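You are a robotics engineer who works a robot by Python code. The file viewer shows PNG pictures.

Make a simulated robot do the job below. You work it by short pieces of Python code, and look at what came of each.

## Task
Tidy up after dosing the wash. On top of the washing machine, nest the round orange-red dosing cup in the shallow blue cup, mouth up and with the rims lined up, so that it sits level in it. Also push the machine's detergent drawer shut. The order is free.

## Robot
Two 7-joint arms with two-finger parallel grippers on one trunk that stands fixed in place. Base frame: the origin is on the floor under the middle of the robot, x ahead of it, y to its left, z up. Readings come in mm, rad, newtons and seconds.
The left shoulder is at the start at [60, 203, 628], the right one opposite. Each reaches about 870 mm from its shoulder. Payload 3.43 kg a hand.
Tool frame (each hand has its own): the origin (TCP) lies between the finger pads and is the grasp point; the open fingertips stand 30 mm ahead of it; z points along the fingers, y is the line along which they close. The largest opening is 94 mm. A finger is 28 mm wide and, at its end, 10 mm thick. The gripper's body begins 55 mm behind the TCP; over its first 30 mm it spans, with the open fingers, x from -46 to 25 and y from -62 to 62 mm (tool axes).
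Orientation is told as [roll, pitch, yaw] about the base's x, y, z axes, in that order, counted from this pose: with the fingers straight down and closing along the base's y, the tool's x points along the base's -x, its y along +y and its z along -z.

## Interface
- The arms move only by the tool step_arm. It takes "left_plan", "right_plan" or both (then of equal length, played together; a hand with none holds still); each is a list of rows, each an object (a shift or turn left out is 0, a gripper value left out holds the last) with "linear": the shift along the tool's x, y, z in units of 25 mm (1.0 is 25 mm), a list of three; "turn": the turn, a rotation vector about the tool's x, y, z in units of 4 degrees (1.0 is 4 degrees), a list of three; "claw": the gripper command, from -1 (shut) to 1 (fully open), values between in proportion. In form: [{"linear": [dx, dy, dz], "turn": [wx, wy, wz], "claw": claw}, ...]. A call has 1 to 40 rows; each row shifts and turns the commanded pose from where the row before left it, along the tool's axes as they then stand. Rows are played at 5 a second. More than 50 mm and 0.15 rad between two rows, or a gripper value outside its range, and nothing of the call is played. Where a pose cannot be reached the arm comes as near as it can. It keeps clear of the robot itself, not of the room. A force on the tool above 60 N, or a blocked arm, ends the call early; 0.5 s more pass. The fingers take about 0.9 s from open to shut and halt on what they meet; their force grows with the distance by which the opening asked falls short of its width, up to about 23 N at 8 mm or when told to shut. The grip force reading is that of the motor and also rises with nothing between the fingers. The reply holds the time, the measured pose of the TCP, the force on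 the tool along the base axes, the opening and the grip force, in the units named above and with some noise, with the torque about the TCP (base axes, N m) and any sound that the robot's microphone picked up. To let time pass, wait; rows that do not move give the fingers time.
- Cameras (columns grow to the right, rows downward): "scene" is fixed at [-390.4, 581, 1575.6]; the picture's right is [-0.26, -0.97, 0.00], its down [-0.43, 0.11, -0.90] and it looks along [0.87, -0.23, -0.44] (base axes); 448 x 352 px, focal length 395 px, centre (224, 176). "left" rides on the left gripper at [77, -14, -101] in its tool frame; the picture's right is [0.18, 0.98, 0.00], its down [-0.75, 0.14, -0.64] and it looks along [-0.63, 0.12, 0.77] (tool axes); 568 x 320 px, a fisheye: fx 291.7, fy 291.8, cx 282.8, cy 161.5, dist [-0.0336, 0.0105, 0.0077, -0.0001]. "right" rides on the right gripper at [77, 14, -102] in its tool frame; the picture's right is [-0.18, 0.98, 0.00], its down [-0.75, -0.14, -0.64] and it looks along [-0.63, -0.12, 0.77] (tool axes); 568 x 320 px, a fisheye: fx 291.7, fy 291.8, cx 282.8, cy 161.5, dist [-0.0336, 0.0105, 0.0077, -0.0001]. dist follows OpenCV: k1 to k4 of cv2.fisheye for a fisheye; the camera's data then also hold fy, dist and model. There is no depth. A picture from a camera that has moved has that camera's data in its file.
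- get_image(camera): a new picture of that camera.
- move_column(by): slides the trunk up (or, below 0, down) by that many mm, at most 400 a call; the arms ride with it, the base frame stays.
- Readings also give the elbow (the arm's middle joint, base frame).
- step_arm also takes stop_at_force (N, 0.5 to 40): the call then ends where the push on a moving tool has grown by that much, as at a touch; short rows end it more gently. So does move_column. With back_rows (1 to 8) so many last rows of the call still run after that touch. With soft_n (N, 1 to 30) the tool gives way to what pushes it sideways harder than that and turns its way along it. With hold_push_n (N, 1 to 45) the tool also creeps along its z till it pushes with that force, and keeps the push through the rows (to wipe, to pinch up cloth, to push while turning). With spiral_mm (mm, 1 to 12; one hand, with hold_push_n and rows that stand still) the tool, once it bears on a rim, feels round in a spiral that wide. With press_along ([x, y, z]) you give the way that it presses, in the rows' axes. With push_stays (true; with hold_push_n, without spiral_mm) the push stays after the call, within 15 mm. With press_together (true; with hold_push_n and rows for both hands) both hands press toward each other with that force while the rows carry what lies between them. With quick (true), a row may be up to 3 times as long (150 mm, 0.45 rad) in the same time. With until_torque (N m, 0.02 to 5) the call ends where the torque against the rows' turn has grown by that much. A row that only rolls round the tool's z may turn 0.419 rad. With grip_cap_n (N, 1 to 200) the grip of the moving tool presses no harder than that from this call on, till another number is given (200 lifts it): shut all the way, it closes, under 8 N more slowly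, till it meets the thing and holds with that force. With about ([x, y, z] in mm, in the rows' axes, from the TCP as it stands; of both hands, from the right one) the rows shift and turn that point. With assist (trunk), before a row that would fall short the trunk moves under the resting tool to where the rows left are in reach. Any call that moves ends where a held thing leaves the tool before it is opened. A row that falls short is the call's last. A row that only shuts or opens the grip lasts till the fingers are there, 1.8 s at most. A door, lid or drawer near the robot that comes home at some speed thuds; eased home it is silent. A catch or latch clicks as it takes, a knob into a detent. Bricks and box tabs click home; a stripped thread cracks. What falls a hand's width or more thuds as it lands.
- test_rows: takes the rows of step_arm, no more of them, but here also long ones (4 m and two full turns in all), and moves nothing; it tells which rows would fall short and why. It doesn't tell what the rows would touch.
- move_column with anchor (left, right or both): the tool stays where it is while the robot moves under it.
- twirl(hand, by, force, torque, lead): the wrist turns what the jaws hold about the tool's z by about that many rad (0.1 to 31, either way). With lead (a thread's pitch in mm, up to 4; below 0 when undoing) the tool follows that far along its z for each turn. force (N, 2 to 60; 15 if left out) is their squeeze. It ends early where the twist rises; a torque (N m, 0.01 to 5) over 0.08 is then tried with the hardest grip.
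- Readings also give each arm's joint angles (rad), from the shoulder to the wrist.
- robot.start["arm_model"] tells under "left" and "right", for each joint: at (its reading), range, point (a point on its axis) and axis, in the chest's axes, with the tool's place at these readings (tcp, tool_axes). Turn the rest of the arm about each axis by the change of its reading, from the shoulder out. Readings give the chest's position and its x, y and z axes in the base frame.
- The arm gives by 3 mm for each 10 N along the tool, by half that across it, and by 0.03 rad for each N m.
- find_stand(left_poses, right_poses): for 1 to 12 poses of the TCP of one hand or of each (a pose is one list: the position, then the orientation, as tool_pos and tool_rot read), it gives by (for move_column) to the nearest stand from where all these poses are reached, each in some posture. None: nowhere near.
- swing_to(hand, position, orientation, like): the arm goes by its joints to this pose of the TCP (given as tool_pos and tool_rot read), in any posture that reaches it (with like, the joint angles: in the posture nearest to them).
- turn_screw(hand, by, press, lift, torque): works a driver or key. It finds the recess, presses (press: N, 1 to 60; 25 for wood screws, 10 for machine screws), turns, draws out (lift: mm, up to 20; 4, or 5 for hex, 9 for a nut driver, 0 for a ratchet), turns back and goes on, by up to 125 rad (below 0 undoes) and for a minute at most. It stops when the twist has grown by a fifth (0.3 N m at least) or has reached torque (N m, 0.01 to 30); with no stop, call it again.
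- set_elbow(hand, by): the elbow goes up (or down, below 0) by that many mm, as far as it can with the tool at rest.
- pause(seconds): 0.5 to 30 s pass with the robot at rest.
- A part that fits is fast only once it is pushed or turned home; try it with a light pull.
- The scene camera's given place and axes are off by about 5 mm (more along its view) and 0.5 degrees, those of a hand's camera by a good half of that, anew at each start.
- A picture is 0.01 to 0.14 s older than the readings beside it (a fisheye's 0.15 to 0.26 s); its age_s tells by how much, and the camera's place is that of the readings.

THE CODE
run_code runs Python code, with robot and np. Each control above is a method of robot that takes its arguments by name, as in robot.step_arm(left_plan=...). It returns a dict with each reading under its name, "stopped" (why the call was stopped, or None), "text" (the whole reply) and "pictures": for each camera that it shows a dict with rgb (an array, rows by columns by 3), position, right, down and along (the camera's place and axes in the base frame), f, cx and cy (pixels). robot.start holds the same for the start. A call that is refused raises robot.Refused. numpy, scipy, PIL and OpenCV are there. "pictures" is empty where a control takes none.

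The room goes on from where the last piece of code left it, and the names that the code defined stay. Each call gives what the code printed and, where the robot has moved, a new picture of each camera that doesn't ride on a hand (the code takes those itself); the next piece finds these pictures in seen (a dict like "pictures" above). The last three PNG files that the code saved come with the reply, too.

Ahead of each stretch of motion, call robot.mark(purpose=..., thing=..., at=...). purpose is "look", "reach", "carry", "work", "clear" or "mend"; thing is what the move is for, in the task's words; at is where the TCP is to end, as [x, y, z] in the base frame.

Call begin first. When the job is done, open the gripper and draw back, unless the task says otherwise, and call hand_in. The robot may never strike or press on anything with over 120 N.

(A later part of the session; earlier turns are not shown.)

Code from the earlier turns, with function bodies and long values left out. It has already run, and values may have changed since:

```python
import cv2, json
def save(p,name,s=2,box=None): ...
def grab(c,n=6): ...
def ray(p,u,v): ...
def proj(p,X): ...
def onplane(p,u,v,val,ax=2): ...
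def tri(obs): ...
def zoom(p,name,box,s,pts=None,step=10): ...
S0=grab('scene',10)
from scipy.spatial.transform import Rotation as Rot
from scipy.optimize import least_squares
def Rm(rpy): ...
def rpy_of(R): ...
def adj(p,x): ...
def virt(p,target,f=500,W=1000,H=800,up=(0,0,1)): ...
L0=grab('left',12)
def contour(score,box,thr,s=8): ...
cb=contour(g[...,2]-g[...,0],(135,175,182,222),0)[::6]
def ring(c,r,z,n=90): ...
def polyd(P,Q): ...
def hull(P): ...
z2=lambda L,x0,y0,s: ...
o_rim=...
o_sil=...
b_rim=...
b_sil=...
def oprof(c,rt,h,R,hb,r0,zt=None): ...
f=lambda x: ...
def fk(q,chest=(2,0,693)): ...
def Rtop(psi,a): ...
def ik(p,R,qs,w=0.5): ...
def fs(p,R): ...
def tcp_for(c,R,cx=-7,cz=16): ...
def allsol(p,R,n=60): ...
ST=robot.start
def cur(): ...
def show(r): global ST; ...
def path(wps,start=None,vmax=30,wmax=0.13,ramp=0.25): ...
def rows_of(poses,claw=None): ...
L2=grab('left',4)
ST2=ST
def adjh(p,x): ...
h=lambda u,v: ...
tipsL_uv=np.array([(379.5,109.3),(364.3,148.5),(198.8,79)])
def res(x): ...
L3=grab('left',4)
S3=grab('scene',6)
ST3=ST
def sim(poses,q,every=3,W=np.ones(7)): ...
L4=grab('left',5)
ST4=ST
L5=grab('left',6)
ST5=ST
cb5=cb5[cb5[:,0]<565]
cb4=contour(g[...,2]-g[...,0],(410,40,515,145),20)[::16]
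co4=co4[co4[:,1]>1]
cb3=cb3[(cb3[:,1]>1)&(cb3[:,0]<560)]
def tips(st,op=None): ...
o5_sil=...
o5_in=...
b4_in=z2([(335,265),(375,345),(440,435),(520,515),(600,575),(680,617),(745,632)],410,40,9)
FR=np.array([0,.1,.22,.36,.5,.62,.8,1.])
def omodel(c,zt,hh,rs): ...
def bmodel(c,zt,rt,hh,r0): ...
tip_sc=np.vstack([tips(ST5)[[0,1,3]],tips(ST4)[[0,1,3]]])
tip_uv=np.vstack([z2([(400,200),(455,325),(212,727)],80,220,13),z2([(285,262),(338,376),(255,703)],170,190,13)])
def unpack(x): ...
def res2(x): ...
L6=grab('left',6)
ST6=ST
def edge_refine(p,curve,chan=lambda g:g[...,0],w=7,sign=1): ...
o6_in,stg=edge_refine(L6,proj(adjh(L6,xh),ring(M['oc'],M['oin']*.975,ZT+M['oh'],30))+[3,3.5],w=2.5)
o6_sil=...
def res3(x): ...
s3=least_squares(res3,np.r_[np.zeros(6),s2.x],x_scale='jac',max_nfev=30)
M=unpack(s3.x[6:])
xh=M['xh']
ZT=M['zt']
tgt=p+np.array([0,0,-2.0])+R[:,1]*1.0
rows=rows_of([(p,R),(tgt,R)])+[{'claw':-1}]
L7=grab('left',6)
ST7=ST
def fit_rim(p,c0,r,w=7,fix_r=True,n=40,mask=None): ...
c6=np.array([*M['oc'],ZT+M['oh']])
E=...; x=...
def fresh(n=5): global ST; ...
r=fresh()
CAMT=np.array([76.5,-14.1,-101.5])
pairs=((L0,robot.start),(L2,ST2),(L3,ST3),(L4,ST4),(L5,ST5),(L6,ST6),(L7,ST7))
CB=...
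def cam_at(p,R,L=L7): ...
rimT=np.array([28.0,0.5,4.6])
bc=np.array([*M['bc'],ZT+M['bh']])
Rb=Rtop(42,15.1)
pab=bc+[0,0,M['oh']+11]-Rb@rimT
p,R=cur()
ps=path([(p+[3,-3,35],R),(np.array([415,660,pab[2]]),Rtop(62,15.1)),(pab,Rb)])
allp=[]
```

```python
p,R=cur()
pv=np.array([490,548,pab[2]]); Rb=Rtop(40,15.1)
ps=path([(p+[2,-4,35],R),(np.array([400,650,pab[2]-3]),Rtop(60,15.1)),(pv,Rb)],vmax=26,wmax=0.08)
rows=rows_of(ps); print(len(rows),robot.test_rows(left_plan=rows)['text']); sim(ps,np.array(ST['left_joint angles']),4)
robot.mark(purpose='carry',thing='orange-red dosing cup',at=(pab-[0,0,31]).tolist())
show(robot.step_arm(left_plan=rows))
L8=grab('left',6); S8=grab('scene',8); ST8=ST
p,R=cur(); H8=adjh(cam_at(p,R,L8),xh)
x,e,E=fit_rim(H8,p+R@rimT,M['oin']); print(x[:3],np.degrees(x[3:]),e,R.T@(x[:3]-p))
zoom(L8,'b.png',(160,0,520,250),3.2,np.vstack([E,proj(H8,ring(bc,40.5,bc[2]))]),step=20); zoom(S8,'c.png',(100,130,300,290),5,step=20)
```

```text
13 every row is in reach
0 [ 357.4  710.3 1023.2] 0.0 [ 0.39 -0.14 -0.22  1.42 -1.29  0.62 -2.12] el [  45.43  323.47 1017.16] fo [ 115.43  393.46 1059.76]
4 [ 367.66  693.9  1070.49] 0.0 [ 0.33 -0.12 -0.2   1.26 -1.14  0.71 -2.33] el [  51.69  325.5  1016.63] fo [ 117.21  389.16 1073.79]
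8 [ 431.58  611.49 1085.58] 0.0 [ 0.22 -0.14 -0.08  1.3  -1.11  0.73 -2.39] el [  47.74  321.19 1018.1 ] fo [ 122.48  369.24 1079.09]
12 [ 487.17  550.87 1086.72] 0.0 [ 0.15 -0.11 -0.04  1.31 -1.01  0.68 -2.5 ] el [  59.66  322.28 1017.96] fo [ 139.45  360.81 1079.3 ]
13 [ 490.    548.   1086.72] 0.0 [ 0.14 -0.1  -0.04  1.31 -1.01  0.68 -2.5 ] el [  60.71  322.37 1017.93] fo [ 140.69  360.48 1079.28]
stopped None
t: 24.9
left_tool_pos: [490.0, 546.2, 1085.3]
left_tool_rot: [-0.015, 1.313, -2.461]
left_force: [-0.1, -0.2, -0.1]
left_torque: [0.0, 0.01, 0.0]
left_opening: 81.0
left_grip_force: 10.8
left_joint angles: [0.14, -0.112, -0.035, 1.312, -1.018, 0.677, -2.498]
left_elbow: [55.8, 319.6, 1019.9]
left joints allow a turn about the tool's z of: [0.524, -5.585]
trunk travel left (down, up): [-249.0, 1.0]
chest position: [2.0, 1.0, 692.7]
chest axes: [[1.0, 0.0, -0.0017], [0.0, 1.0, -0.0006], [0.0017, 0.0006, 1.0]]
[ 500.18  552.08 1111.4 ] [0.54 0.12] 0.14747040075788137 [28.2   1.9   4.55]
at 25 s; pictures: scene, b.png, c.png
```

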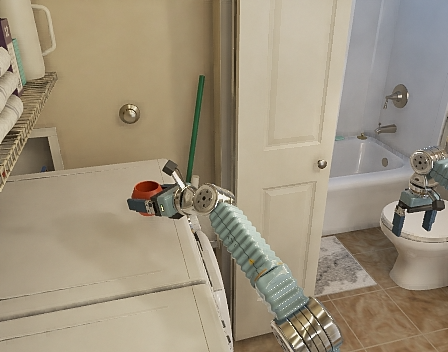

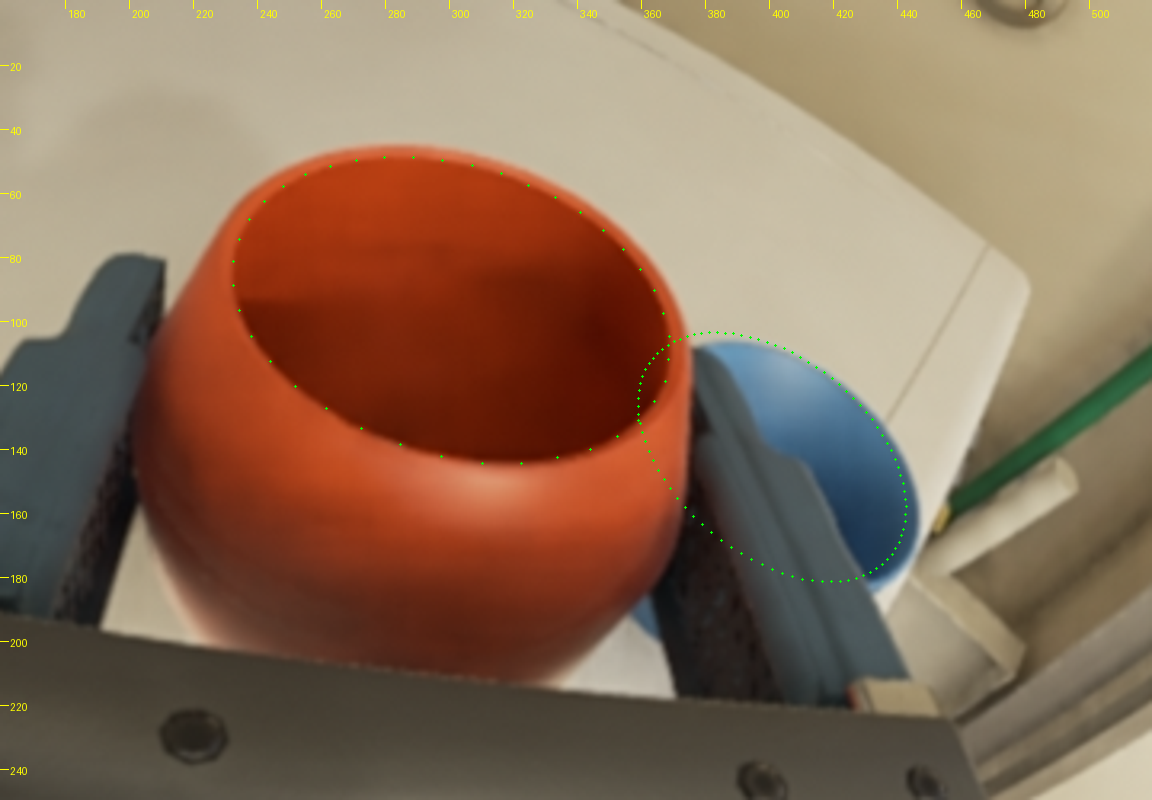

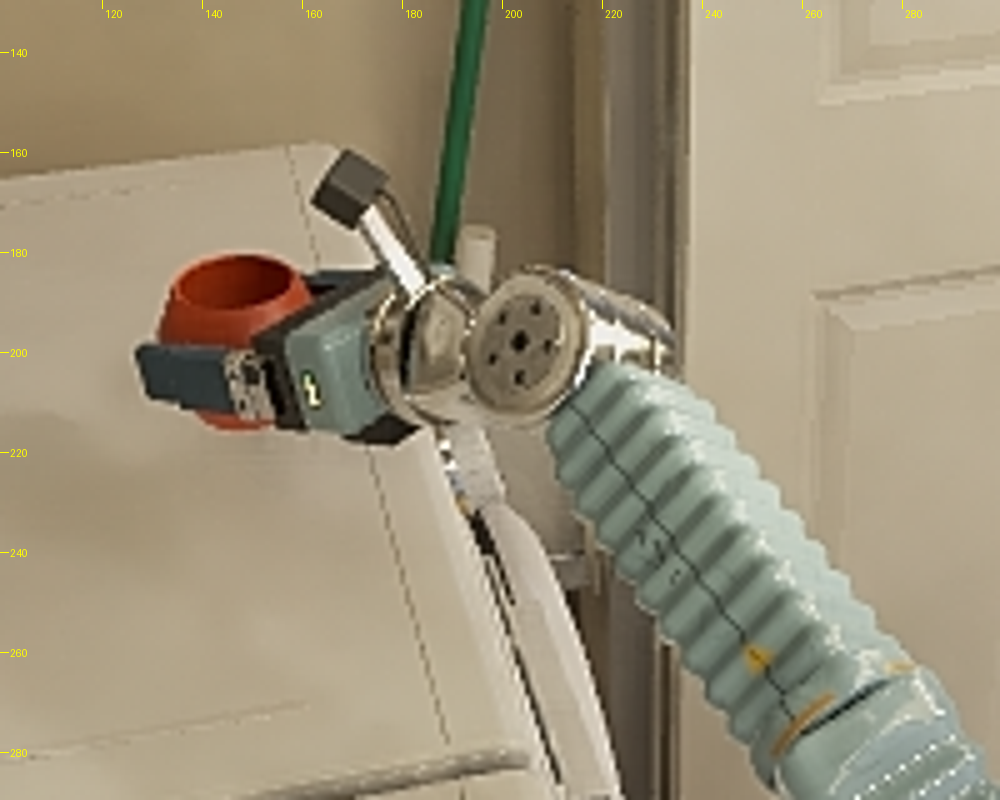

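```python
def pose2(L,st):
    R1=Rm(st['left_tool_rot']); R2_=Rot.from_matrix(np.stack([L['right'],L['down'],L['along']],1)@CB.T).as_matrix()
    R=Rot.from_matrix([R1,R2_]).mean().as_matrix(); p=(np.array(st['left_tool_pos'])+L['position']-R2_@CAMT)/2
    return p,R
PZ={k:pose2(L,st) for k,(L,st) in {3:(L3,ST3),4:(L4,ST4),5:(L5,ST5),6:(L6,ST6),7:(L7,ST7),8:(L8,ST8)}.items()}
print(PZ[8][0],ST8['left_tool_pos'])
g=L8['rgb'].astype(float); c8=contour(g[...,2]-g[...,0],(370,95,460,200),20)[::16]
pr=proj(H8,ring(bc,40.5,bc[2]))+[4,2.5]; c8=c8[(np.abs(polyd(pr,c8))<2.0)&(c8[:,0]>384)&(c8[:,1]<181)][::2]
c8b=z2([(637,614),(648,629),(657,638)],160,0,3.2)
E8=E.copy(); E7=fit_rim(adjh(L7,xh),c6,M['oin'])[2]
s8_rim=z2([(176,294),(190,268),(240,254),(285,262),(297,277),(275,303),(230,312),(195,308)],100,130,5)
tipT=np.array([(14,46.85,30),(-14,46.85,30),(14,-46.85,30)])
def unpack2(x):
    m=unpack(x[:43]); m['N']={k:x[31+6*i:37+6*i] for i,k in enumerate((4,5,6,8,3))}; m['rt']=np.array([x[61],x[62],x[63]]); m['tip']=x[64:66]; m['X']=x[66:]; return m
def cams(m):
    o={}
    for k,n in m['N'].items():
        p,R=PZ[k]; p=p+n[3:]; R=Rot.from_rotvec(n[:3]).as_matrix()@R; o[k]=(adjh(cam_at(p,R),m['xh']),p,R)
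    return o
def res4(x):
    m=unpack2(x); s=adj(S0,m['xs']); C=cams(m); h3,h4,h5,h6,h8=[C[k][0] for k in (3,4,5,6,8)]
    O=omodel(m['oc'],m['zt'],m['oh'],m['ors']); B=bmodel(m['bc'],m['zt'],m['brt'],m['bh'],m['br0'])
    sl=np.diff(m['ors'])/np.diff(FR*m['oh']); p8,R8=C[8][1:]
    held=lambda r:(ring([0,0],r,0)@PZ[7][1]+m['rt'])@R8.T+p8
    tT=tipT*[1-m['tip'][0]/14,1,1]-[0,0,m['tip'][1]]
    r0=res(np.r_[x[:12],m['X']]); r0[-18:-12]=0
    return np.r_[r0*np.r_[np.full(len(r0)-12,.6),np.ones(12)],((proj(s,tip_sc)-tip_uv)/.8).ravel(),((proj(h8,tT@R8.T+p8)-tipsL_uv)/.7).ravel(),m['tip']/1.0,
      polyd(hull(proj(s,O)),o_sil)/.5,polyd(proj(s,ring(m['oc'],(m['oin']+m['ors'][-1])/2,m['zt']+m['oh'])),o_rim)/.5,
      polyd(hull(proj(h5,O)),o5_sil)/.7,polyd(proj(h5,ring(m['oc'],m['oin'],m['zt']+m['oh'])),o5_in)/.5,polyd(hull(proj(h4,O)),co4[::5]+[0,1])/1.5,
      polyd(hull(proj(h6,O)),o6_sil)/.8,polyd(proj(h6,ring(m['oc'],m['oin'],m['zt']+m['oh'])),o6_in)/.6,
      polyd(proj(h8,held(m['oin'])),E8)/.7,polyd(proj(s,held(m['oin']+1.2)),s8_rim)/.7,m['rt'][1]/.4,
      polyd(hull(proj(s,B)),b_sil)/.5,polyd(proj(s,ring(m['bc'],m['brt']-.3,m['zt']+m['bh'])),b_rim)/.5,
      polyd(hull(proj(h4,B)),cb4[::4])/.8,polyd(proj(h4,ring(m['bc'],m['bin'],m['zt']+m['bh'])),b4_in)/.7,polyd(hull(proj(h5,B)),cb5[::4])/1.,polyd(hull(proj(h3,B)),cb3[::4])/2,
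      polyd(hull(proj(h8,B)),np.vstack([c8,c8b]))/.8,
      np.concatenate([np.r_[n[:3]/.002,n[3:]/.6] for n in m['N'].values()]),np.diff(sl,2)/.2,np.maximum(np.diff(sl),0)/.02]
x0=np.r_[s3.x[6:37],np.zeros(30),28.2,1,4.5,0,0,s3.x[49:]]
s4=least_squares(res4,x0,x_scale='jac',max_nfev=30); M2=unpack2(s4.x)
for k,v in M2.items():
    if k not in('X','N','n4','n5'): print(k,np.round(v,3) if k not in('xs','xh') else (np.degrees(v[:3]),v[3:]))
for k,v in M2['N'].items(): print(k,np.degrees(v[:3]),v[3:])
print(np.std(s4.fun)); sd=np.sqrt(np.diag(np.linalg.inv(s4.jac.T@s4.jac))); print(sd[25:27])
h8=cams(M2)[8][0]
zoom(L8,'b.png',(340,85,470,220),7,np.vstack([proj(h8,bmodel(M2['bc'],M2['zt'],M2['brt'],M2['bh'],M2['br0']))]),step=20)
```

```text
[ 489.59  546.09 1085.88] [490.0, 546.2, 1085.3]
xs (array([0.18, 0.23, 0.04]), array([ 4.48,  7.48, -5.49]))
xh (array([-0.18, -0.05,  0.09]), array([-2.74, -0.45,  1.41]))
zt 977.893
oc [361.31 721.06]
oh 71.003
ors [24.98 30.75 36.31 39.93 40.36 40.33 36.32 30.34]
oin 27.607
bc [611.36 510.  ]
brt 40.804
bh 52.729
br0 33.655
bin 37.248
rt [28.09  0.2   3.41]
tip [0.77 0.98]
4 [ 0.04 -0.01 -0.04] [ 0.04 -0.19  0.29]
5 [-0.13 -0.03 -0.07] [ 0.88  0.03 -0.56]
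6 [-0.01 -0.04 -0.  ] [-0.47 -0.62  0.95]
8 [0.11 0.02 0.16] [-0.26  1.77 -0.08]
3 [-0.01  0.05 -0.06] [ 0.06 -0.42 -0.36]
0.5496181849540419
[1.1  0.64]
at 25 s; pictures: b.png
```

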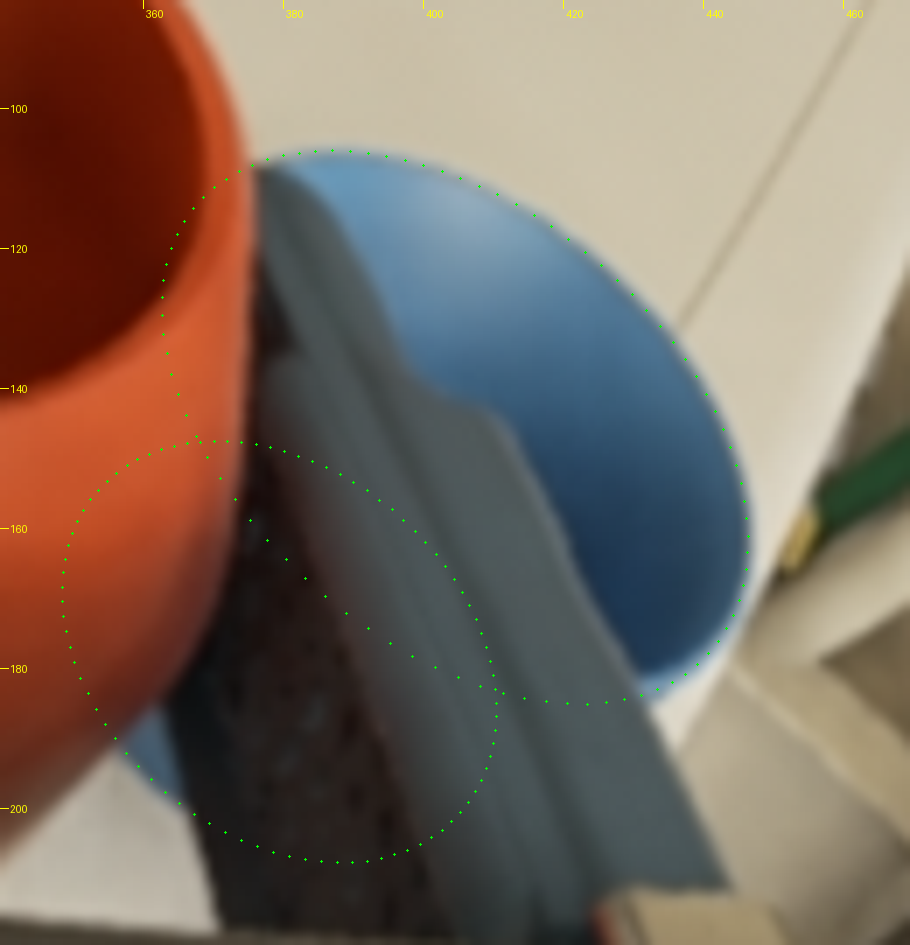

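```python
xh=M2['xh']; SC=adj(S0,M2['xs']); ZT=M2['zt']; rimT=M2['rt']; bc=np.array([*M2['bc'],ZT+M2['bh']])
_,p8,R8=cams(M2)[8]
Rb=Rot.from_euler('z',-28,degrees=True).as_matrix()@PZ[7][1]
pab=bc+[0,0,M2['oh']+10]-Rb@rimT; print(p8,pab)
rows=rows_of(path([(pab,Rb)],start=(p8,R8),vmax=20,ramp=0.35)); print(len(rows),robot.test_rows(left_plan=rows)['text'])
robot.mark(purpose='carry',thing='orange-red dosing cup',at=(pab-[0,0,30]).tolist())
show(robot.step_arm(left_plan=rows))
L9=grab('left',6); S9=grab('scene',8); ST9=ST
p,R=pose2(L9,ST9); H9=adjh(cam_at(p,R,L9),xh)
x,e,E=fit_rim(H9,p+R@rimT,M2['oin']); print(x[:3],np.degrees(x[3:]),e,R.T@(x[:3]-p))
B=bmodel(M2['bc'],M2['zt'],M2['brt'],M2['bh'],M2['br0'])
zoom(L9,'b.png',(160,30,420,250),4.2,np.vstack([E,proj(H9,B)]),step=20); zoom(S9,'c.png',(125,140,205,225),11,np.vstack([proj(SC,B[::3]),proj(SC,ring(x[:2],29,x[2],30))]))
```

```text
[ 489.33  547.86 1085.79] [ 603.09  503.31 1085.4 ]
10 every row is in reach
stopped None
t: 27.4
left_tool_pos: [602.7, 503.2, 1083.5]
left_tool_rot: [0.006, 1.307, -2.438]
left_force: [0.4, 0.2, 0.0]
left_torque: [0.01, 0.01, 0.03]
left_opening: 81.0
left_grip_force: 11.2
left_joint angles: [0.052, 0.211, 0.042, 0.984, -1.148, 0.812, -2.398]
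left_elbow: [169.0, 315.6, 999.6]
left joints allow a turn about the tool's z of: [0.524, -5.411]
trunk travel left (down, up): [-249.0, 1.0]
chest position: [2.3, 1.0, 692.7]
chest axes: [[1.0, 0.0, -0.0021], [0.0, 1.0, -0.0006], [0.0021, 0.0006, 1.0]]
[ 610.97  509.79 1110.06] [0.08 0.09] 0.18378948725185987 [28.14  0.24  3.34]
at 27 s; pictures: scene, b.png, c.png
```

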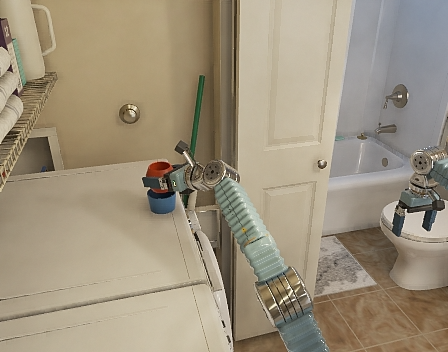

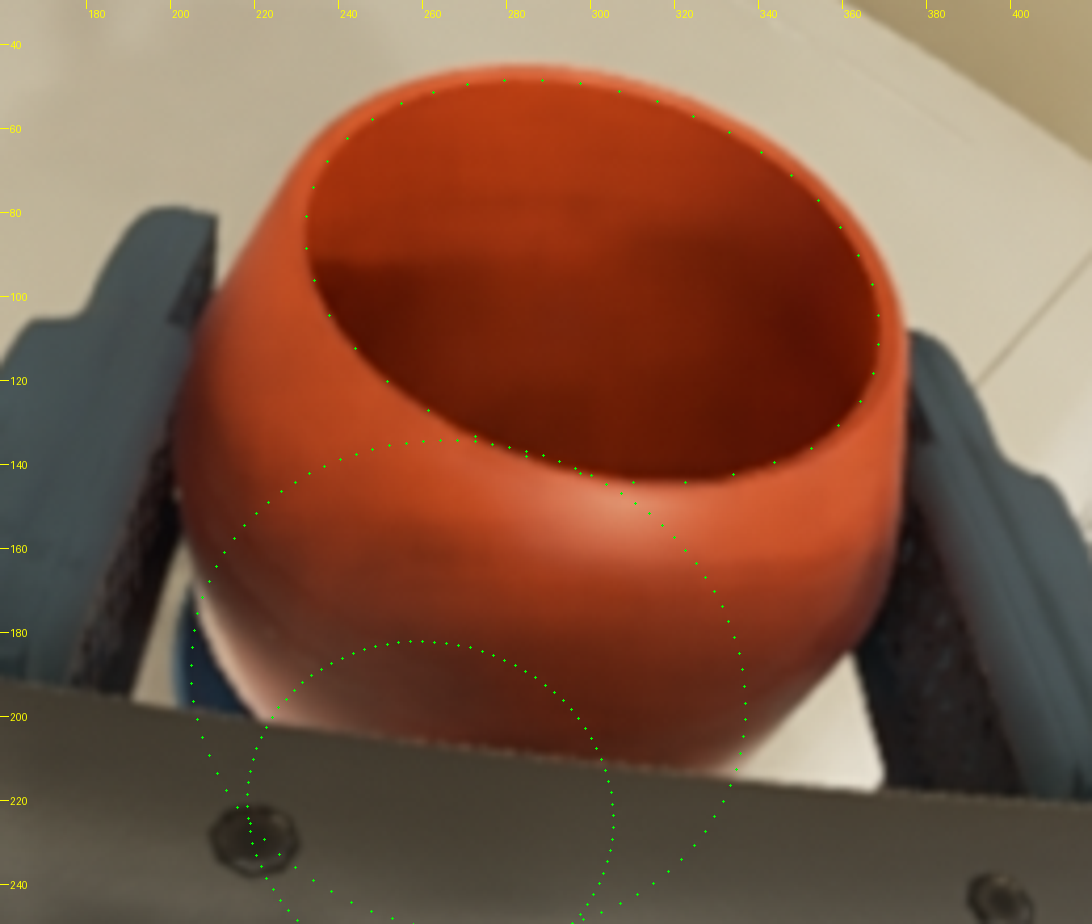

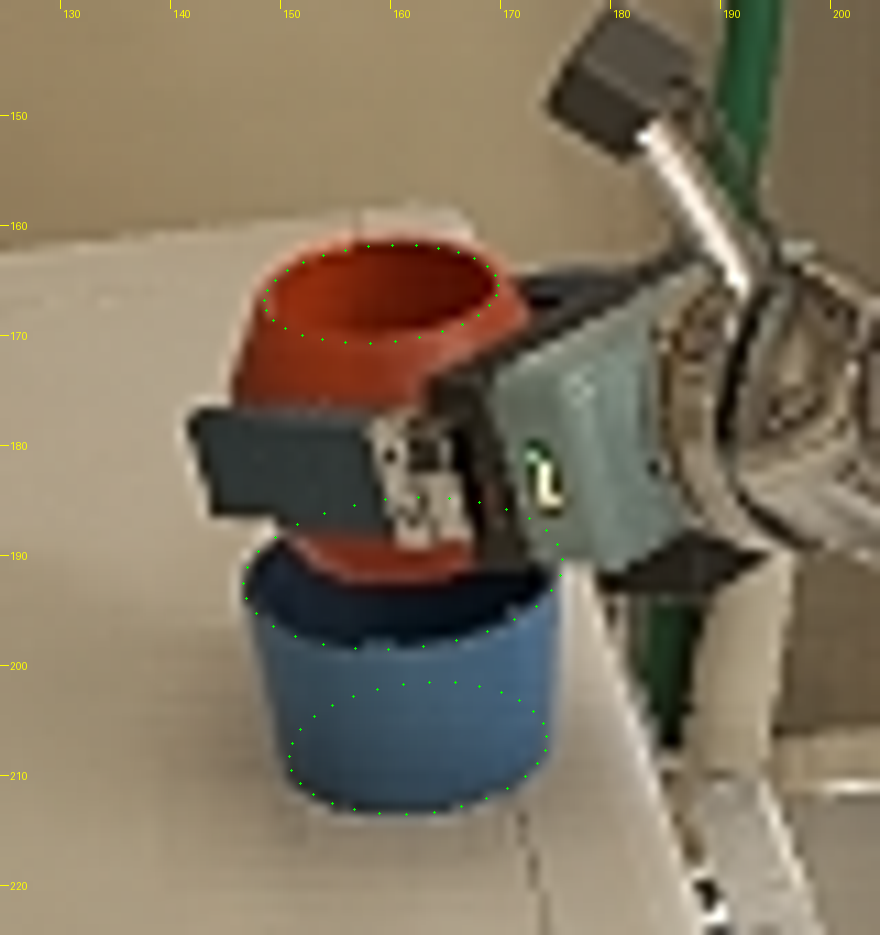

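```python
PZ[9]=pose2(L9,ST9); E9=E.copy()
c9=z2([(187,592),(179,620),(173,655),(173,680),(176,703)],160,30,4.2)
g=S9['rgb'].astype(float); cs9=contour(g[...,0]-g[...,1],(138,155,180,180),45)[::6]; cs9=cs9[(cs9[:,1]<175)&~((cs9[:,0]>160)&(cs9[:,1]>167))][::3]
cs9b=z2([(295,545),(325,570),(365,583),(410,584),(450,580)],125,140,11)
g=S8['rgb'].astype(float); cs8=contour(g[...,0]-g[...,1],(122,172,170,202),45)[::6]; cs8=cs8[(cs8[:,1]<197)&~((cs8[:,0]>147)&(cs8[:,1]>187))][::3]
def res5(x):
    m=unpack2(x[6:]); s=adj(S0,m['xs']); p,R=PZ[9]; p=p+x[3:6]; R=Rot.from_rotvec(x[:3]).as_matrix()@R; h9=adjh(cam_at(p,R),m['xh'])
    B=bmodel(m['bc'],m['zt'],m['brt'],m['bh'],m['br0']); OT=omodel([0,0],-m['oh'],m['oh'],m['ors'])@PZ[7][1]+m['rt']
    r=res4(x[6:]); r[-41:-11]*=0.6; _,p8,R8=cams(m)[8]
    return np.r_[r,polyd(hull(proj(h9,B)),c9)/.7,polyd(hull(proj(s,OT@R.T+p)),np.vstack([cs9,cs9b]))/.6,polyd(hull(proj(s,OT@R8.T+p8)),cs8)/.6,
        polyd(hull(proj(s,B)),cb[::5])/.6,x[:3]/.0033,x[3:6]/1.]
s5=least_squares(res5,np.r_[np.zeros(6),s4.x],x_scale='jac',max_nfev=30); M3=unpack2(s5.x[6:])
for k,v in M3.items():
    if k not in('X','N','n4','n5'): print(k,np.round(v,3) if k not in('xs','xh') else (np.degrees(v[:3]),v[3:]))
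for k,v in list(M3['N'].items())+[(9,s5.x[:6])]: print(k,np.degrees(v[:3]),v[3:])
p9=PZ[9][0]+s5.x[3:6]; R9=Rot.from_rotvec(s5.x[:3]).as_matrix()@PZ[9][1]
seatT=M3['rt']+np.array([0,0,-52])@PZ[7][1]
print('seat',p9+R9@seatT,'blue',M3['bc'],M3['zt']+M3['bh'],np.std(s5.fun))
```

```text
xs (array([0.15, 0.32, 0.07]), array([ 6.59,  7.51, -5.19]))
xh (array([-0.16, -0.13,  0.03]), array([-2.44, -0.44,  1.51]))
zt 977.828
oc [360.98 720.96]
oh 71.24
ors [24.64 30.41 36.03 39.78 40.25 40.23 36.21 30.3 ]
oin 27.522
bc [610.75 510.66]
brt 40.809
bh 52.558
br0 33.799
bin 37.192
rt [28.24  0.27  3.16]
tip [0.79 0.89]
4 [ 0.09  0.02 -0.02] [-0.37 -0.06  0.29]
5 [-0.18  0.02 -0.14] [ 0.76  0.43 -0.65]
6 [-0.07 -0.07  0.  ] [-0.83 -0.61  1.02]
8 [0.23 0.09 0.29] [-0.99  1.91 -0.01]
3 [-0.01  0.06 -0.06] [ 0.03 -0.44 -0.49]
9 [-0.05 -0.05 -0.01] [ 1.36 -0.81  0.36]
seat [ 612.39  508.76 1058.56] blue [610.75 510.66] 1030.3866605966018 0.5188786289922815
at 27 s; pictures: none, as the robot has not moved
```

```python
d=np.array([-1.6,1.8,0])
zs=[4,9,14,18,21,23]+list(np.arange(24,35.1,1.0))
poses=[(p9,R9)]+[(p9+d*min(1,(i+1)/3)-[0,0,z],R9) for i,z in enumerate(zs)]
robot.mark(purpose='carry',thing='orange-red dosing cup',at=(p9+d-[0,0,28]).tolist())
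show(robot.step_arm(left_plan=rows_of(poses),stop_at_force=2.5))
L10=grab('left',6); S10=grab('scene',8); ST10=ST
xh=M3['xh']; SC=adj(S0,M3['xs']); rimT=M3['rt']
p,R=pose2(L10,ST10); H=adjh(cam_at(p,R,L10),xh)
x,e,E=fit_rim(H,p+R@rimT,M3['oin']); print(x[:3],np.degrees(x[3:]),e,R.T@(x[:3]-p))
B=bmodel(M3['bc'],M3['zt'],M3['brt'],M3['bh'],M3['br0'])
zoom(L10,'b.png',(160,30,420,250),4.2,np.vstack([E,proj(H,B)]),step=20); zoom(S10,'c.png',(125,140,205,225),11,np.vstack([proj(SC,B[::3]),proj(SC,ring(x[:2],29,x[2],30))]))
```

```text
stopped stopped in row 12 (left hand): the force on the tool changed by as much as was asked; the commanded pose now lies on the row's line, as far along as the tool got
t: 30.4
left_tool_pos: [600.5, 504.8, 1060.2]
left_tool_rot: [0.004, 1.31, -2.441]
left_force: [-0.5, 0.3, 0.3]
left_torque: [-0.05, -0.02, -0.01]
left_opening: 81.0
left_grip_force: 10.7
left_joint angles: [0.059, 0.164, 0.014, 1.133, -1.215, 0.745, -2.283]
left_elbow: [150.2, 321.1, 1004.7]
left joints allow a turn about the tool's z of: [0.698, -5.236]
trunk travel left (down, up): [-249.0, 1.0]
chest position: [2.2, 1.0, 692.6]
chest axes: [[1.0, 0.0, -0.002], [0.0, 1.0, -0.0005], [0.002, 0.0005, 1.0]]
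stopped in row 12 (left hand): the force on the tool changed by as much as was asked; the commanded pose now lies on the row's line, as far along as the tool got
[ 609.1   510.05 1086.43] [0.14 0.04] 0.16825579313799302 [28.27  0.32  3.18]
at 30 s; pictures: scene, b.png, c.png
```

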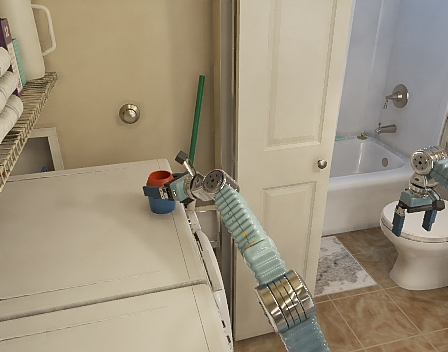

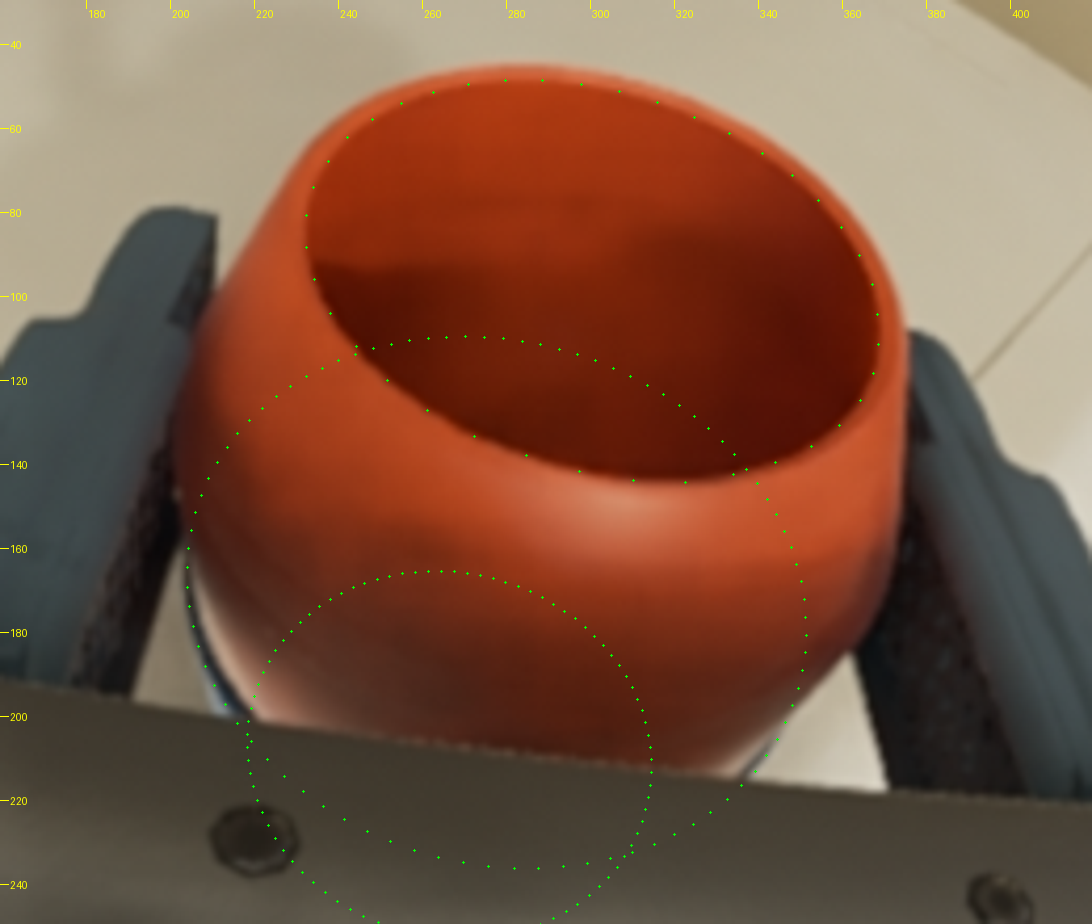

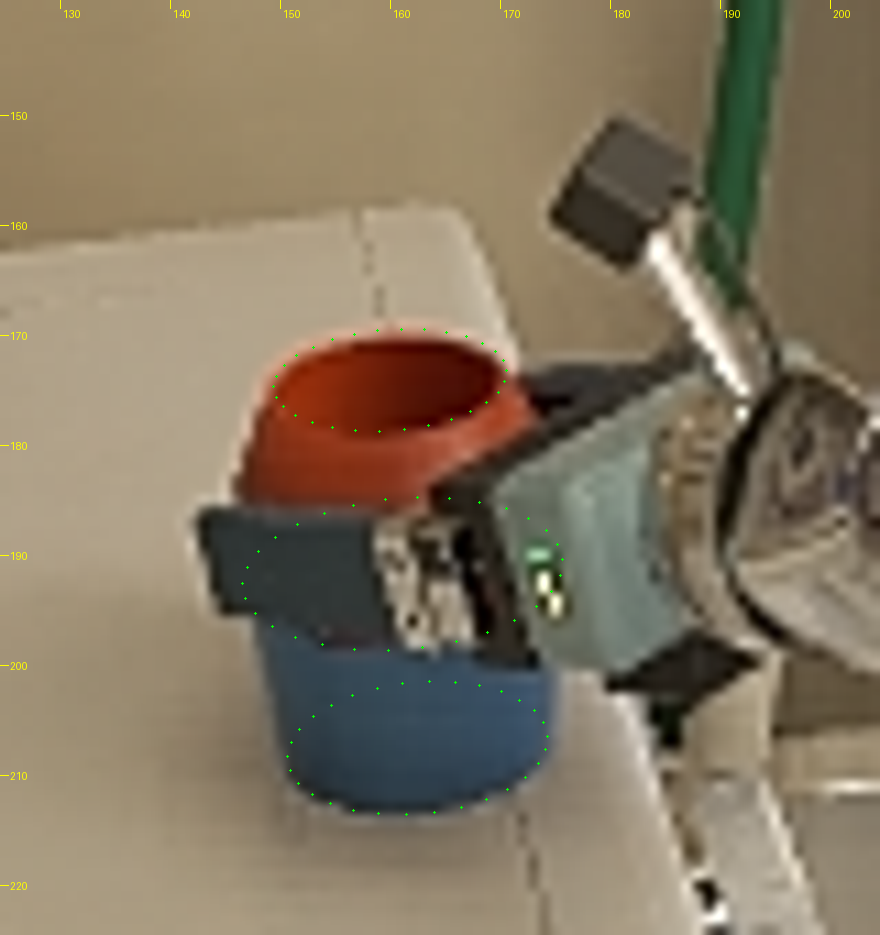

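```python
p,R=pose2(L10,ST10)
robot.mark(purpose='carry',thing='orange-red dosing cup',at=(p-[0,0,3]).tolist())
poses=[(p,R)]+[(p-[0,0,z],R) for z in (1,2,3,3,3,3)]
show(robot.step_arm(left_plan=rows_of(poses),stop_at_force=9))
L11=grab('left',6); S11=grab('scene',8); ST11=ST
p,R=pose2(L11,ST11); H=adjh(cam_at(p,R,L11),xh)
x,e,E=fit_rim(H,p+R@rimT,M3['oin']); print(x[:3],np.degrees(x[3:]),e,R.T@(x[:3]-p))
zoom(L11,'b.png',(160,30,420,250),4.2,np.vstack([E,proj(H,B)]),step=20); zoom(S11,'c.png',(125,140,205,225),11,np.vstack([proj(SC,B[::3]),proj(SC,ring(x[:2],29,x[2],30))]))
```

```text
stopped None
t: 31.7
left_tool_pos: [600.7, 505.0, 1059.9]
left_tool_rot: [0.014, 1.311, -2.43]
left_force: [1.0, 1.2, 8.8]
left_mean force: [0.13, 0.11, 8.33]
left_torque: [0.14, 0.01, 0.01]
left_opening: 81.0
left_grip_force: 11.0
left_joint angles: [0.061, 0.164, 0.012, 1.136, -1.218, 0.738, -2.274]
left_elbow: [150.2, 321.1, 1004.7]
left joints allow a turn about the tool's z of: [0.698, -5.236]
trunk travel left (down, up): [-249.0, 1.0]
chest position: [1.8, 0.6, 692.7]
chest axes: [[1.0, 0.0, -0.0014], [0.0, 1.0, 0.0], [0.0014, 0.0, 1.0]]
[ 608.8   510.24 1086.39] [0.12 0.1 ] 0.16499980539227527 [28.42  0.34  3.05]
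at 32 s; pictures: scene, b.png, c.png
```

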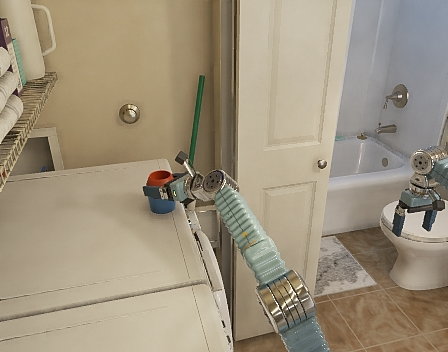

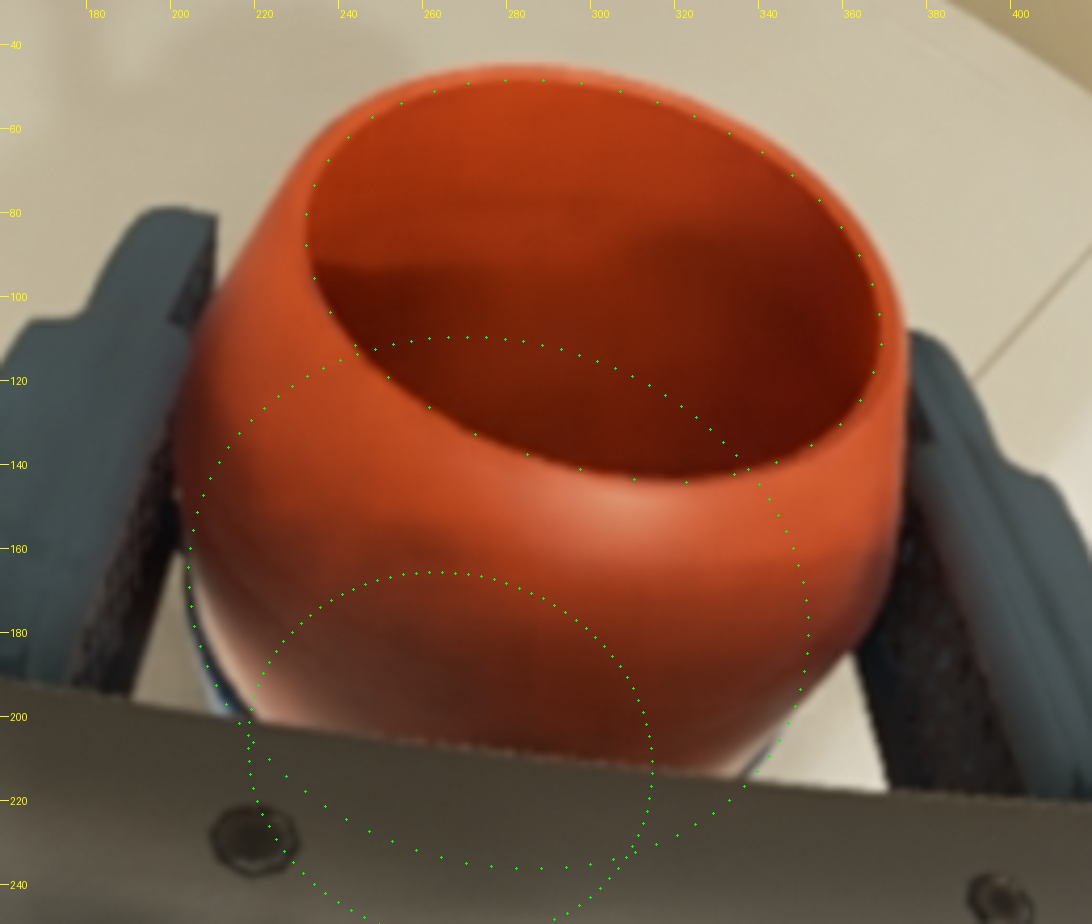

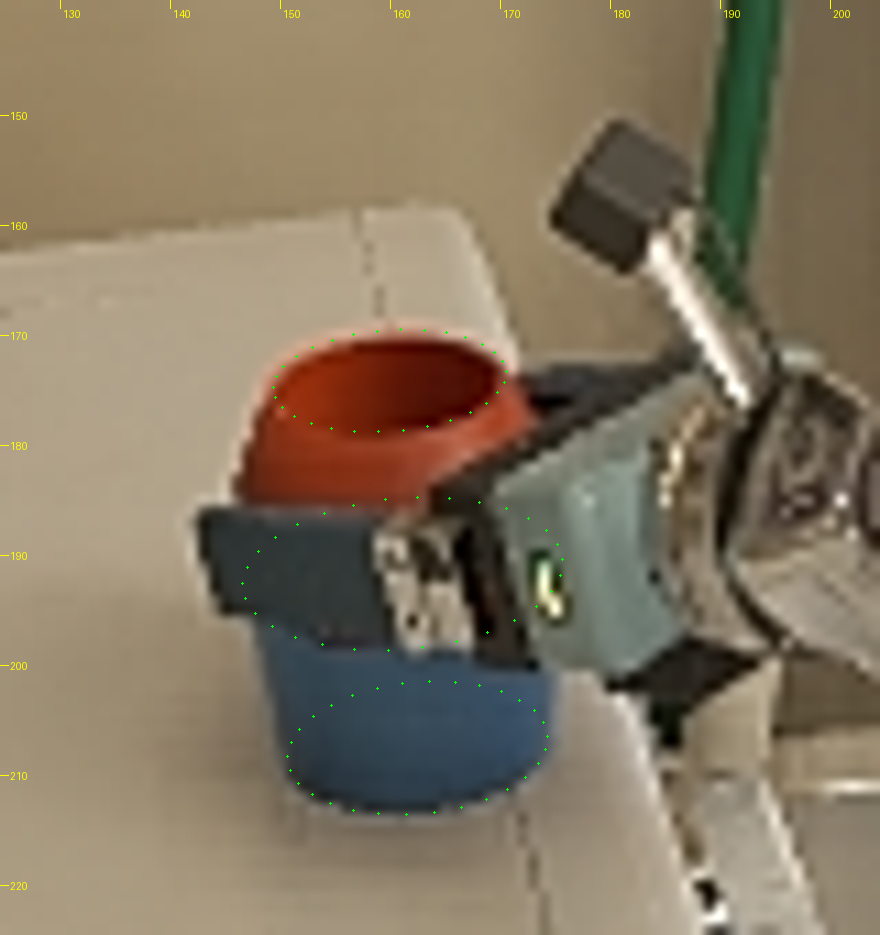

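```python
p,R=pose2(L11,ST11); hdir=R[:,2]*[1,1,0]; hdir/=np.linalg.norm(hdir)
p1=p+[0,0,2.3]; p2=p1-hdir*125+[0,0,15]
rows=rows_of([(p,R),(p1,R),(p1,R)])+[{'claw':1},{'linear':[0,0,0]}]+rows_of(path([(p2,R)],start=(p1,R),vmax=22,ramp=0.35))
print(robot.test_rows(left_plan=rows)['text']); sim(path([(p2,R)],start=(p1,R)),np.array(ST['left_joint angles']),10)
robot.mark(purpose='clear',thing='orange-red dosing cup',at=p2.tolist())
show(robot.step_arm(left_plan=rows))
L12=grab('left',6); S12=grab('scene',8); ST12=ST
p,R=pose2(L12,ST12); H=adjh(cam_at(p,R,L12),xh)
x,e,E=fit_rim(H,x[:3],M3['oin'],w=4); print(x[:3],np.degrees(x[3:]),e)
zoom(L12,'b.png',(190,0,390,190),5,np.vstack([E,proj(H,B[::2])]),step=20); zoom(S12,'c.png',(120,150,260,310),6)
```

```text
every row is in reach
0 [ 600.82  503.88 1061.99] 0.0 [ 0.06  0.17  0.01  1.12 -1.21  0.74 -2.29] el [ 154.45  321.55 1004.41] fo [ 241.77  347.26 1062.09]
6 [ 504.88  423.74 1076.99] 0.0 [-0.05 -0.12  0.13  1.5  -1.38  0.94 -2.09] el [  53.89  316.95 1019.81] fo [ 144.82  319.35 1077.59]
stopped None
t: 34.9
left_tool_pos: [506.1, 424.3, 1073.8]
left_tool_rot: [0.016, 1.309, -2.43]
left_force: [0.1, -0.9, -0.7]
left_torque: [0.02, 0.02, -0.03]
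left_opening: 93.7
left_grip_force: 0.1
left_joint angles: [-0.068, -0.124, 0.113, 1.508, -1.381, 0.939, -2.087]
left_elbow: [55.4, 319.0, 1020.5]
left joints allow a turn about the tool's z of: [0.873, -5.061]
trunk travel left (down, up): [-249.0, 1.0]
chest position: [1.9, 0.9, 692.7]
chest axes: [[1.0, 0.0, -0.0016], [0.0, 1.0, -0.0004], [0.0016, 0.0004, 1.0]]
[ 605.18  507.97 1085.96] [-0.22  0.14] 0.5380593011963293
at 35 s; pictures: scene, b.png, c.png
```

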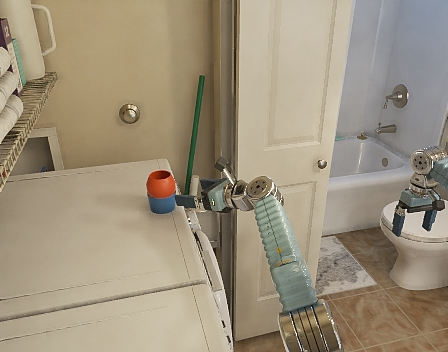

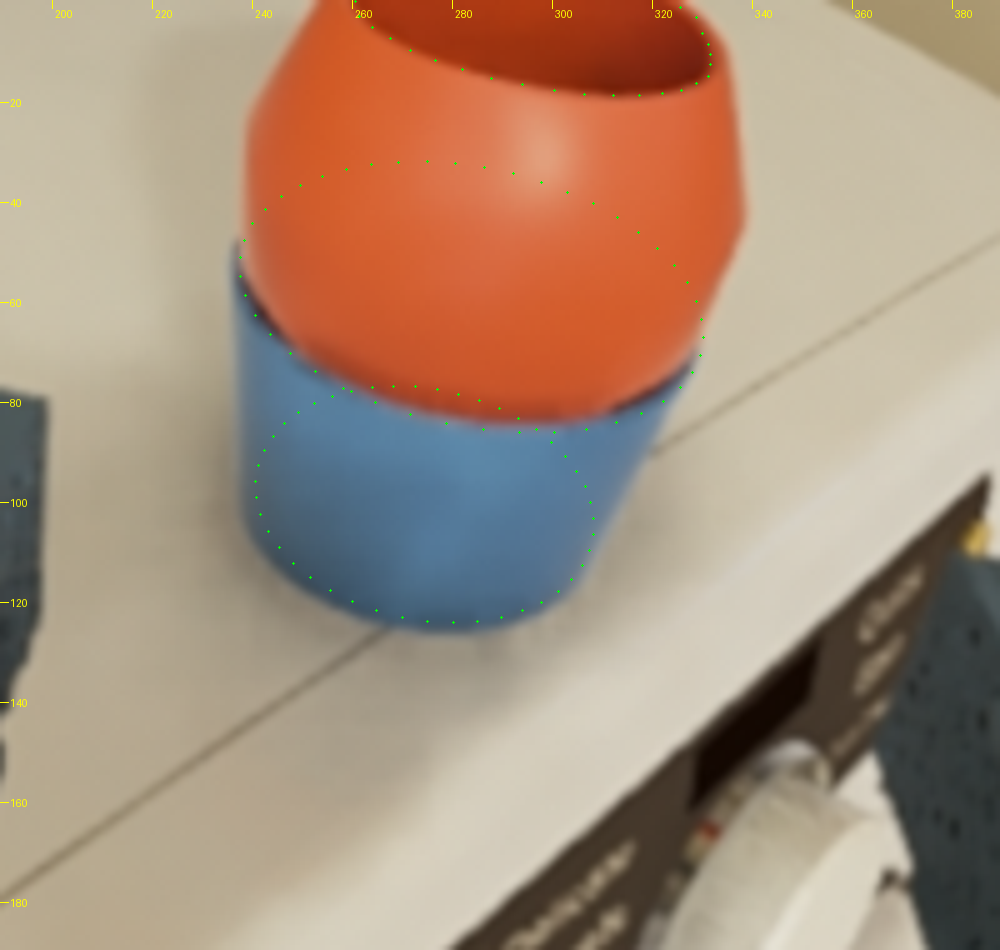

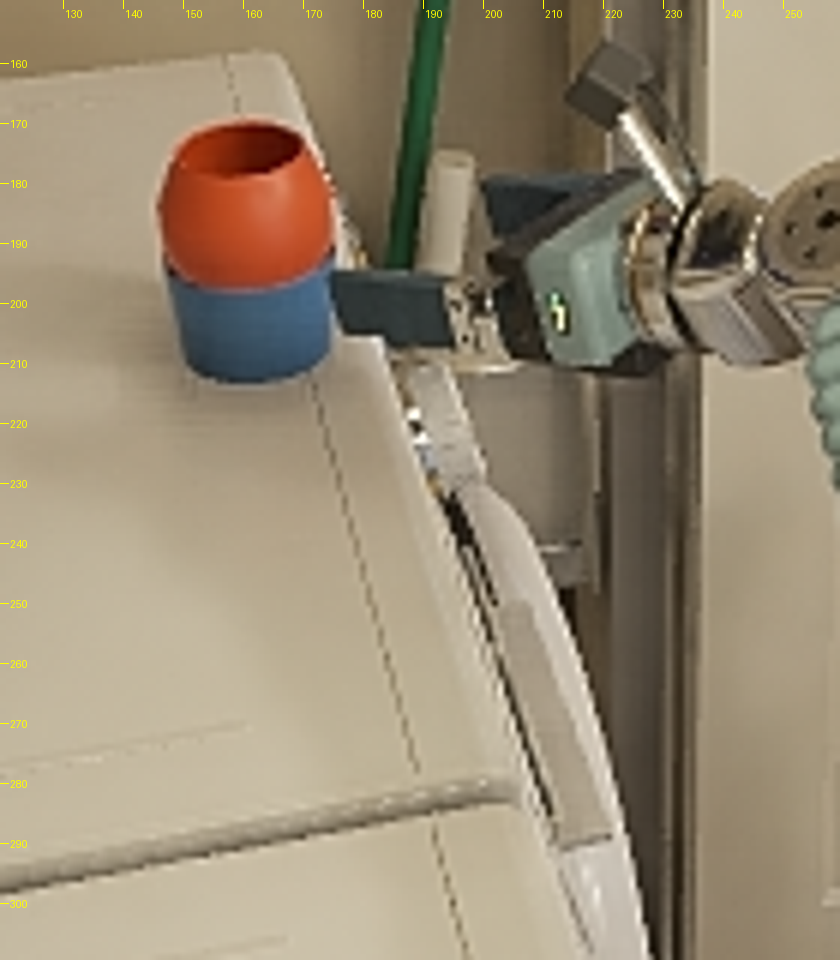

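```python
S13=grab('scene',8); L13=grab('left',4)
def shift(a,b,box):
    f=lambda p:cv2.resize(cv2.cvtColor(p['rgb'],cv2.COLOR_RGB2GRAY).astype(np.float32),None,fx=8,fy=8,interpolation=cv2.INTER_CUBIC)
    A,Bq=f(a),f(b); x0,y0,x1,y1=[8*v for v in box]
    m=cv2.matchTemplate(Bq[y0-24:y1+24,x0-24:x1+24],A[y0:y1,x0:x1],cv2.TM_CCOEFF_NORMED); _,v,_,l=cv2.minMaxLoc(m); return (np.array(l)-24)/8,round(v,2)
print('orange rim vs held level',shift(S11,S13,(149,169,170,180)))
print('blue vs start',shift(S0,S13,(147,203,173,216)))
print('drawer vs pushed home',shift(S3,S13,(205,275,225,293)))
save(L13,'b.png',2)
```

```text
orange rim vs held level (array([-0.12, -0.12]), 0.98)
blue vs start (array([0.25, 0.  ]), 0.96)
drawer vs pushed home (array([0., 0.]), 0.91)
at 35 s; pictures: b.png
```

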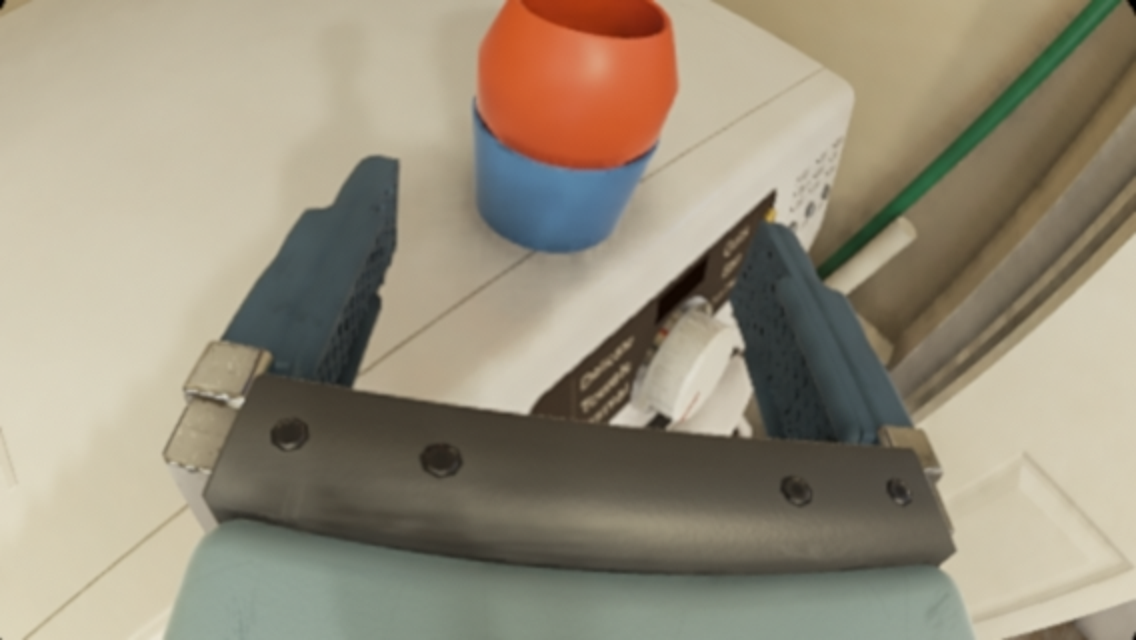

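Request:
hand_in()

```text
Handed in.
```

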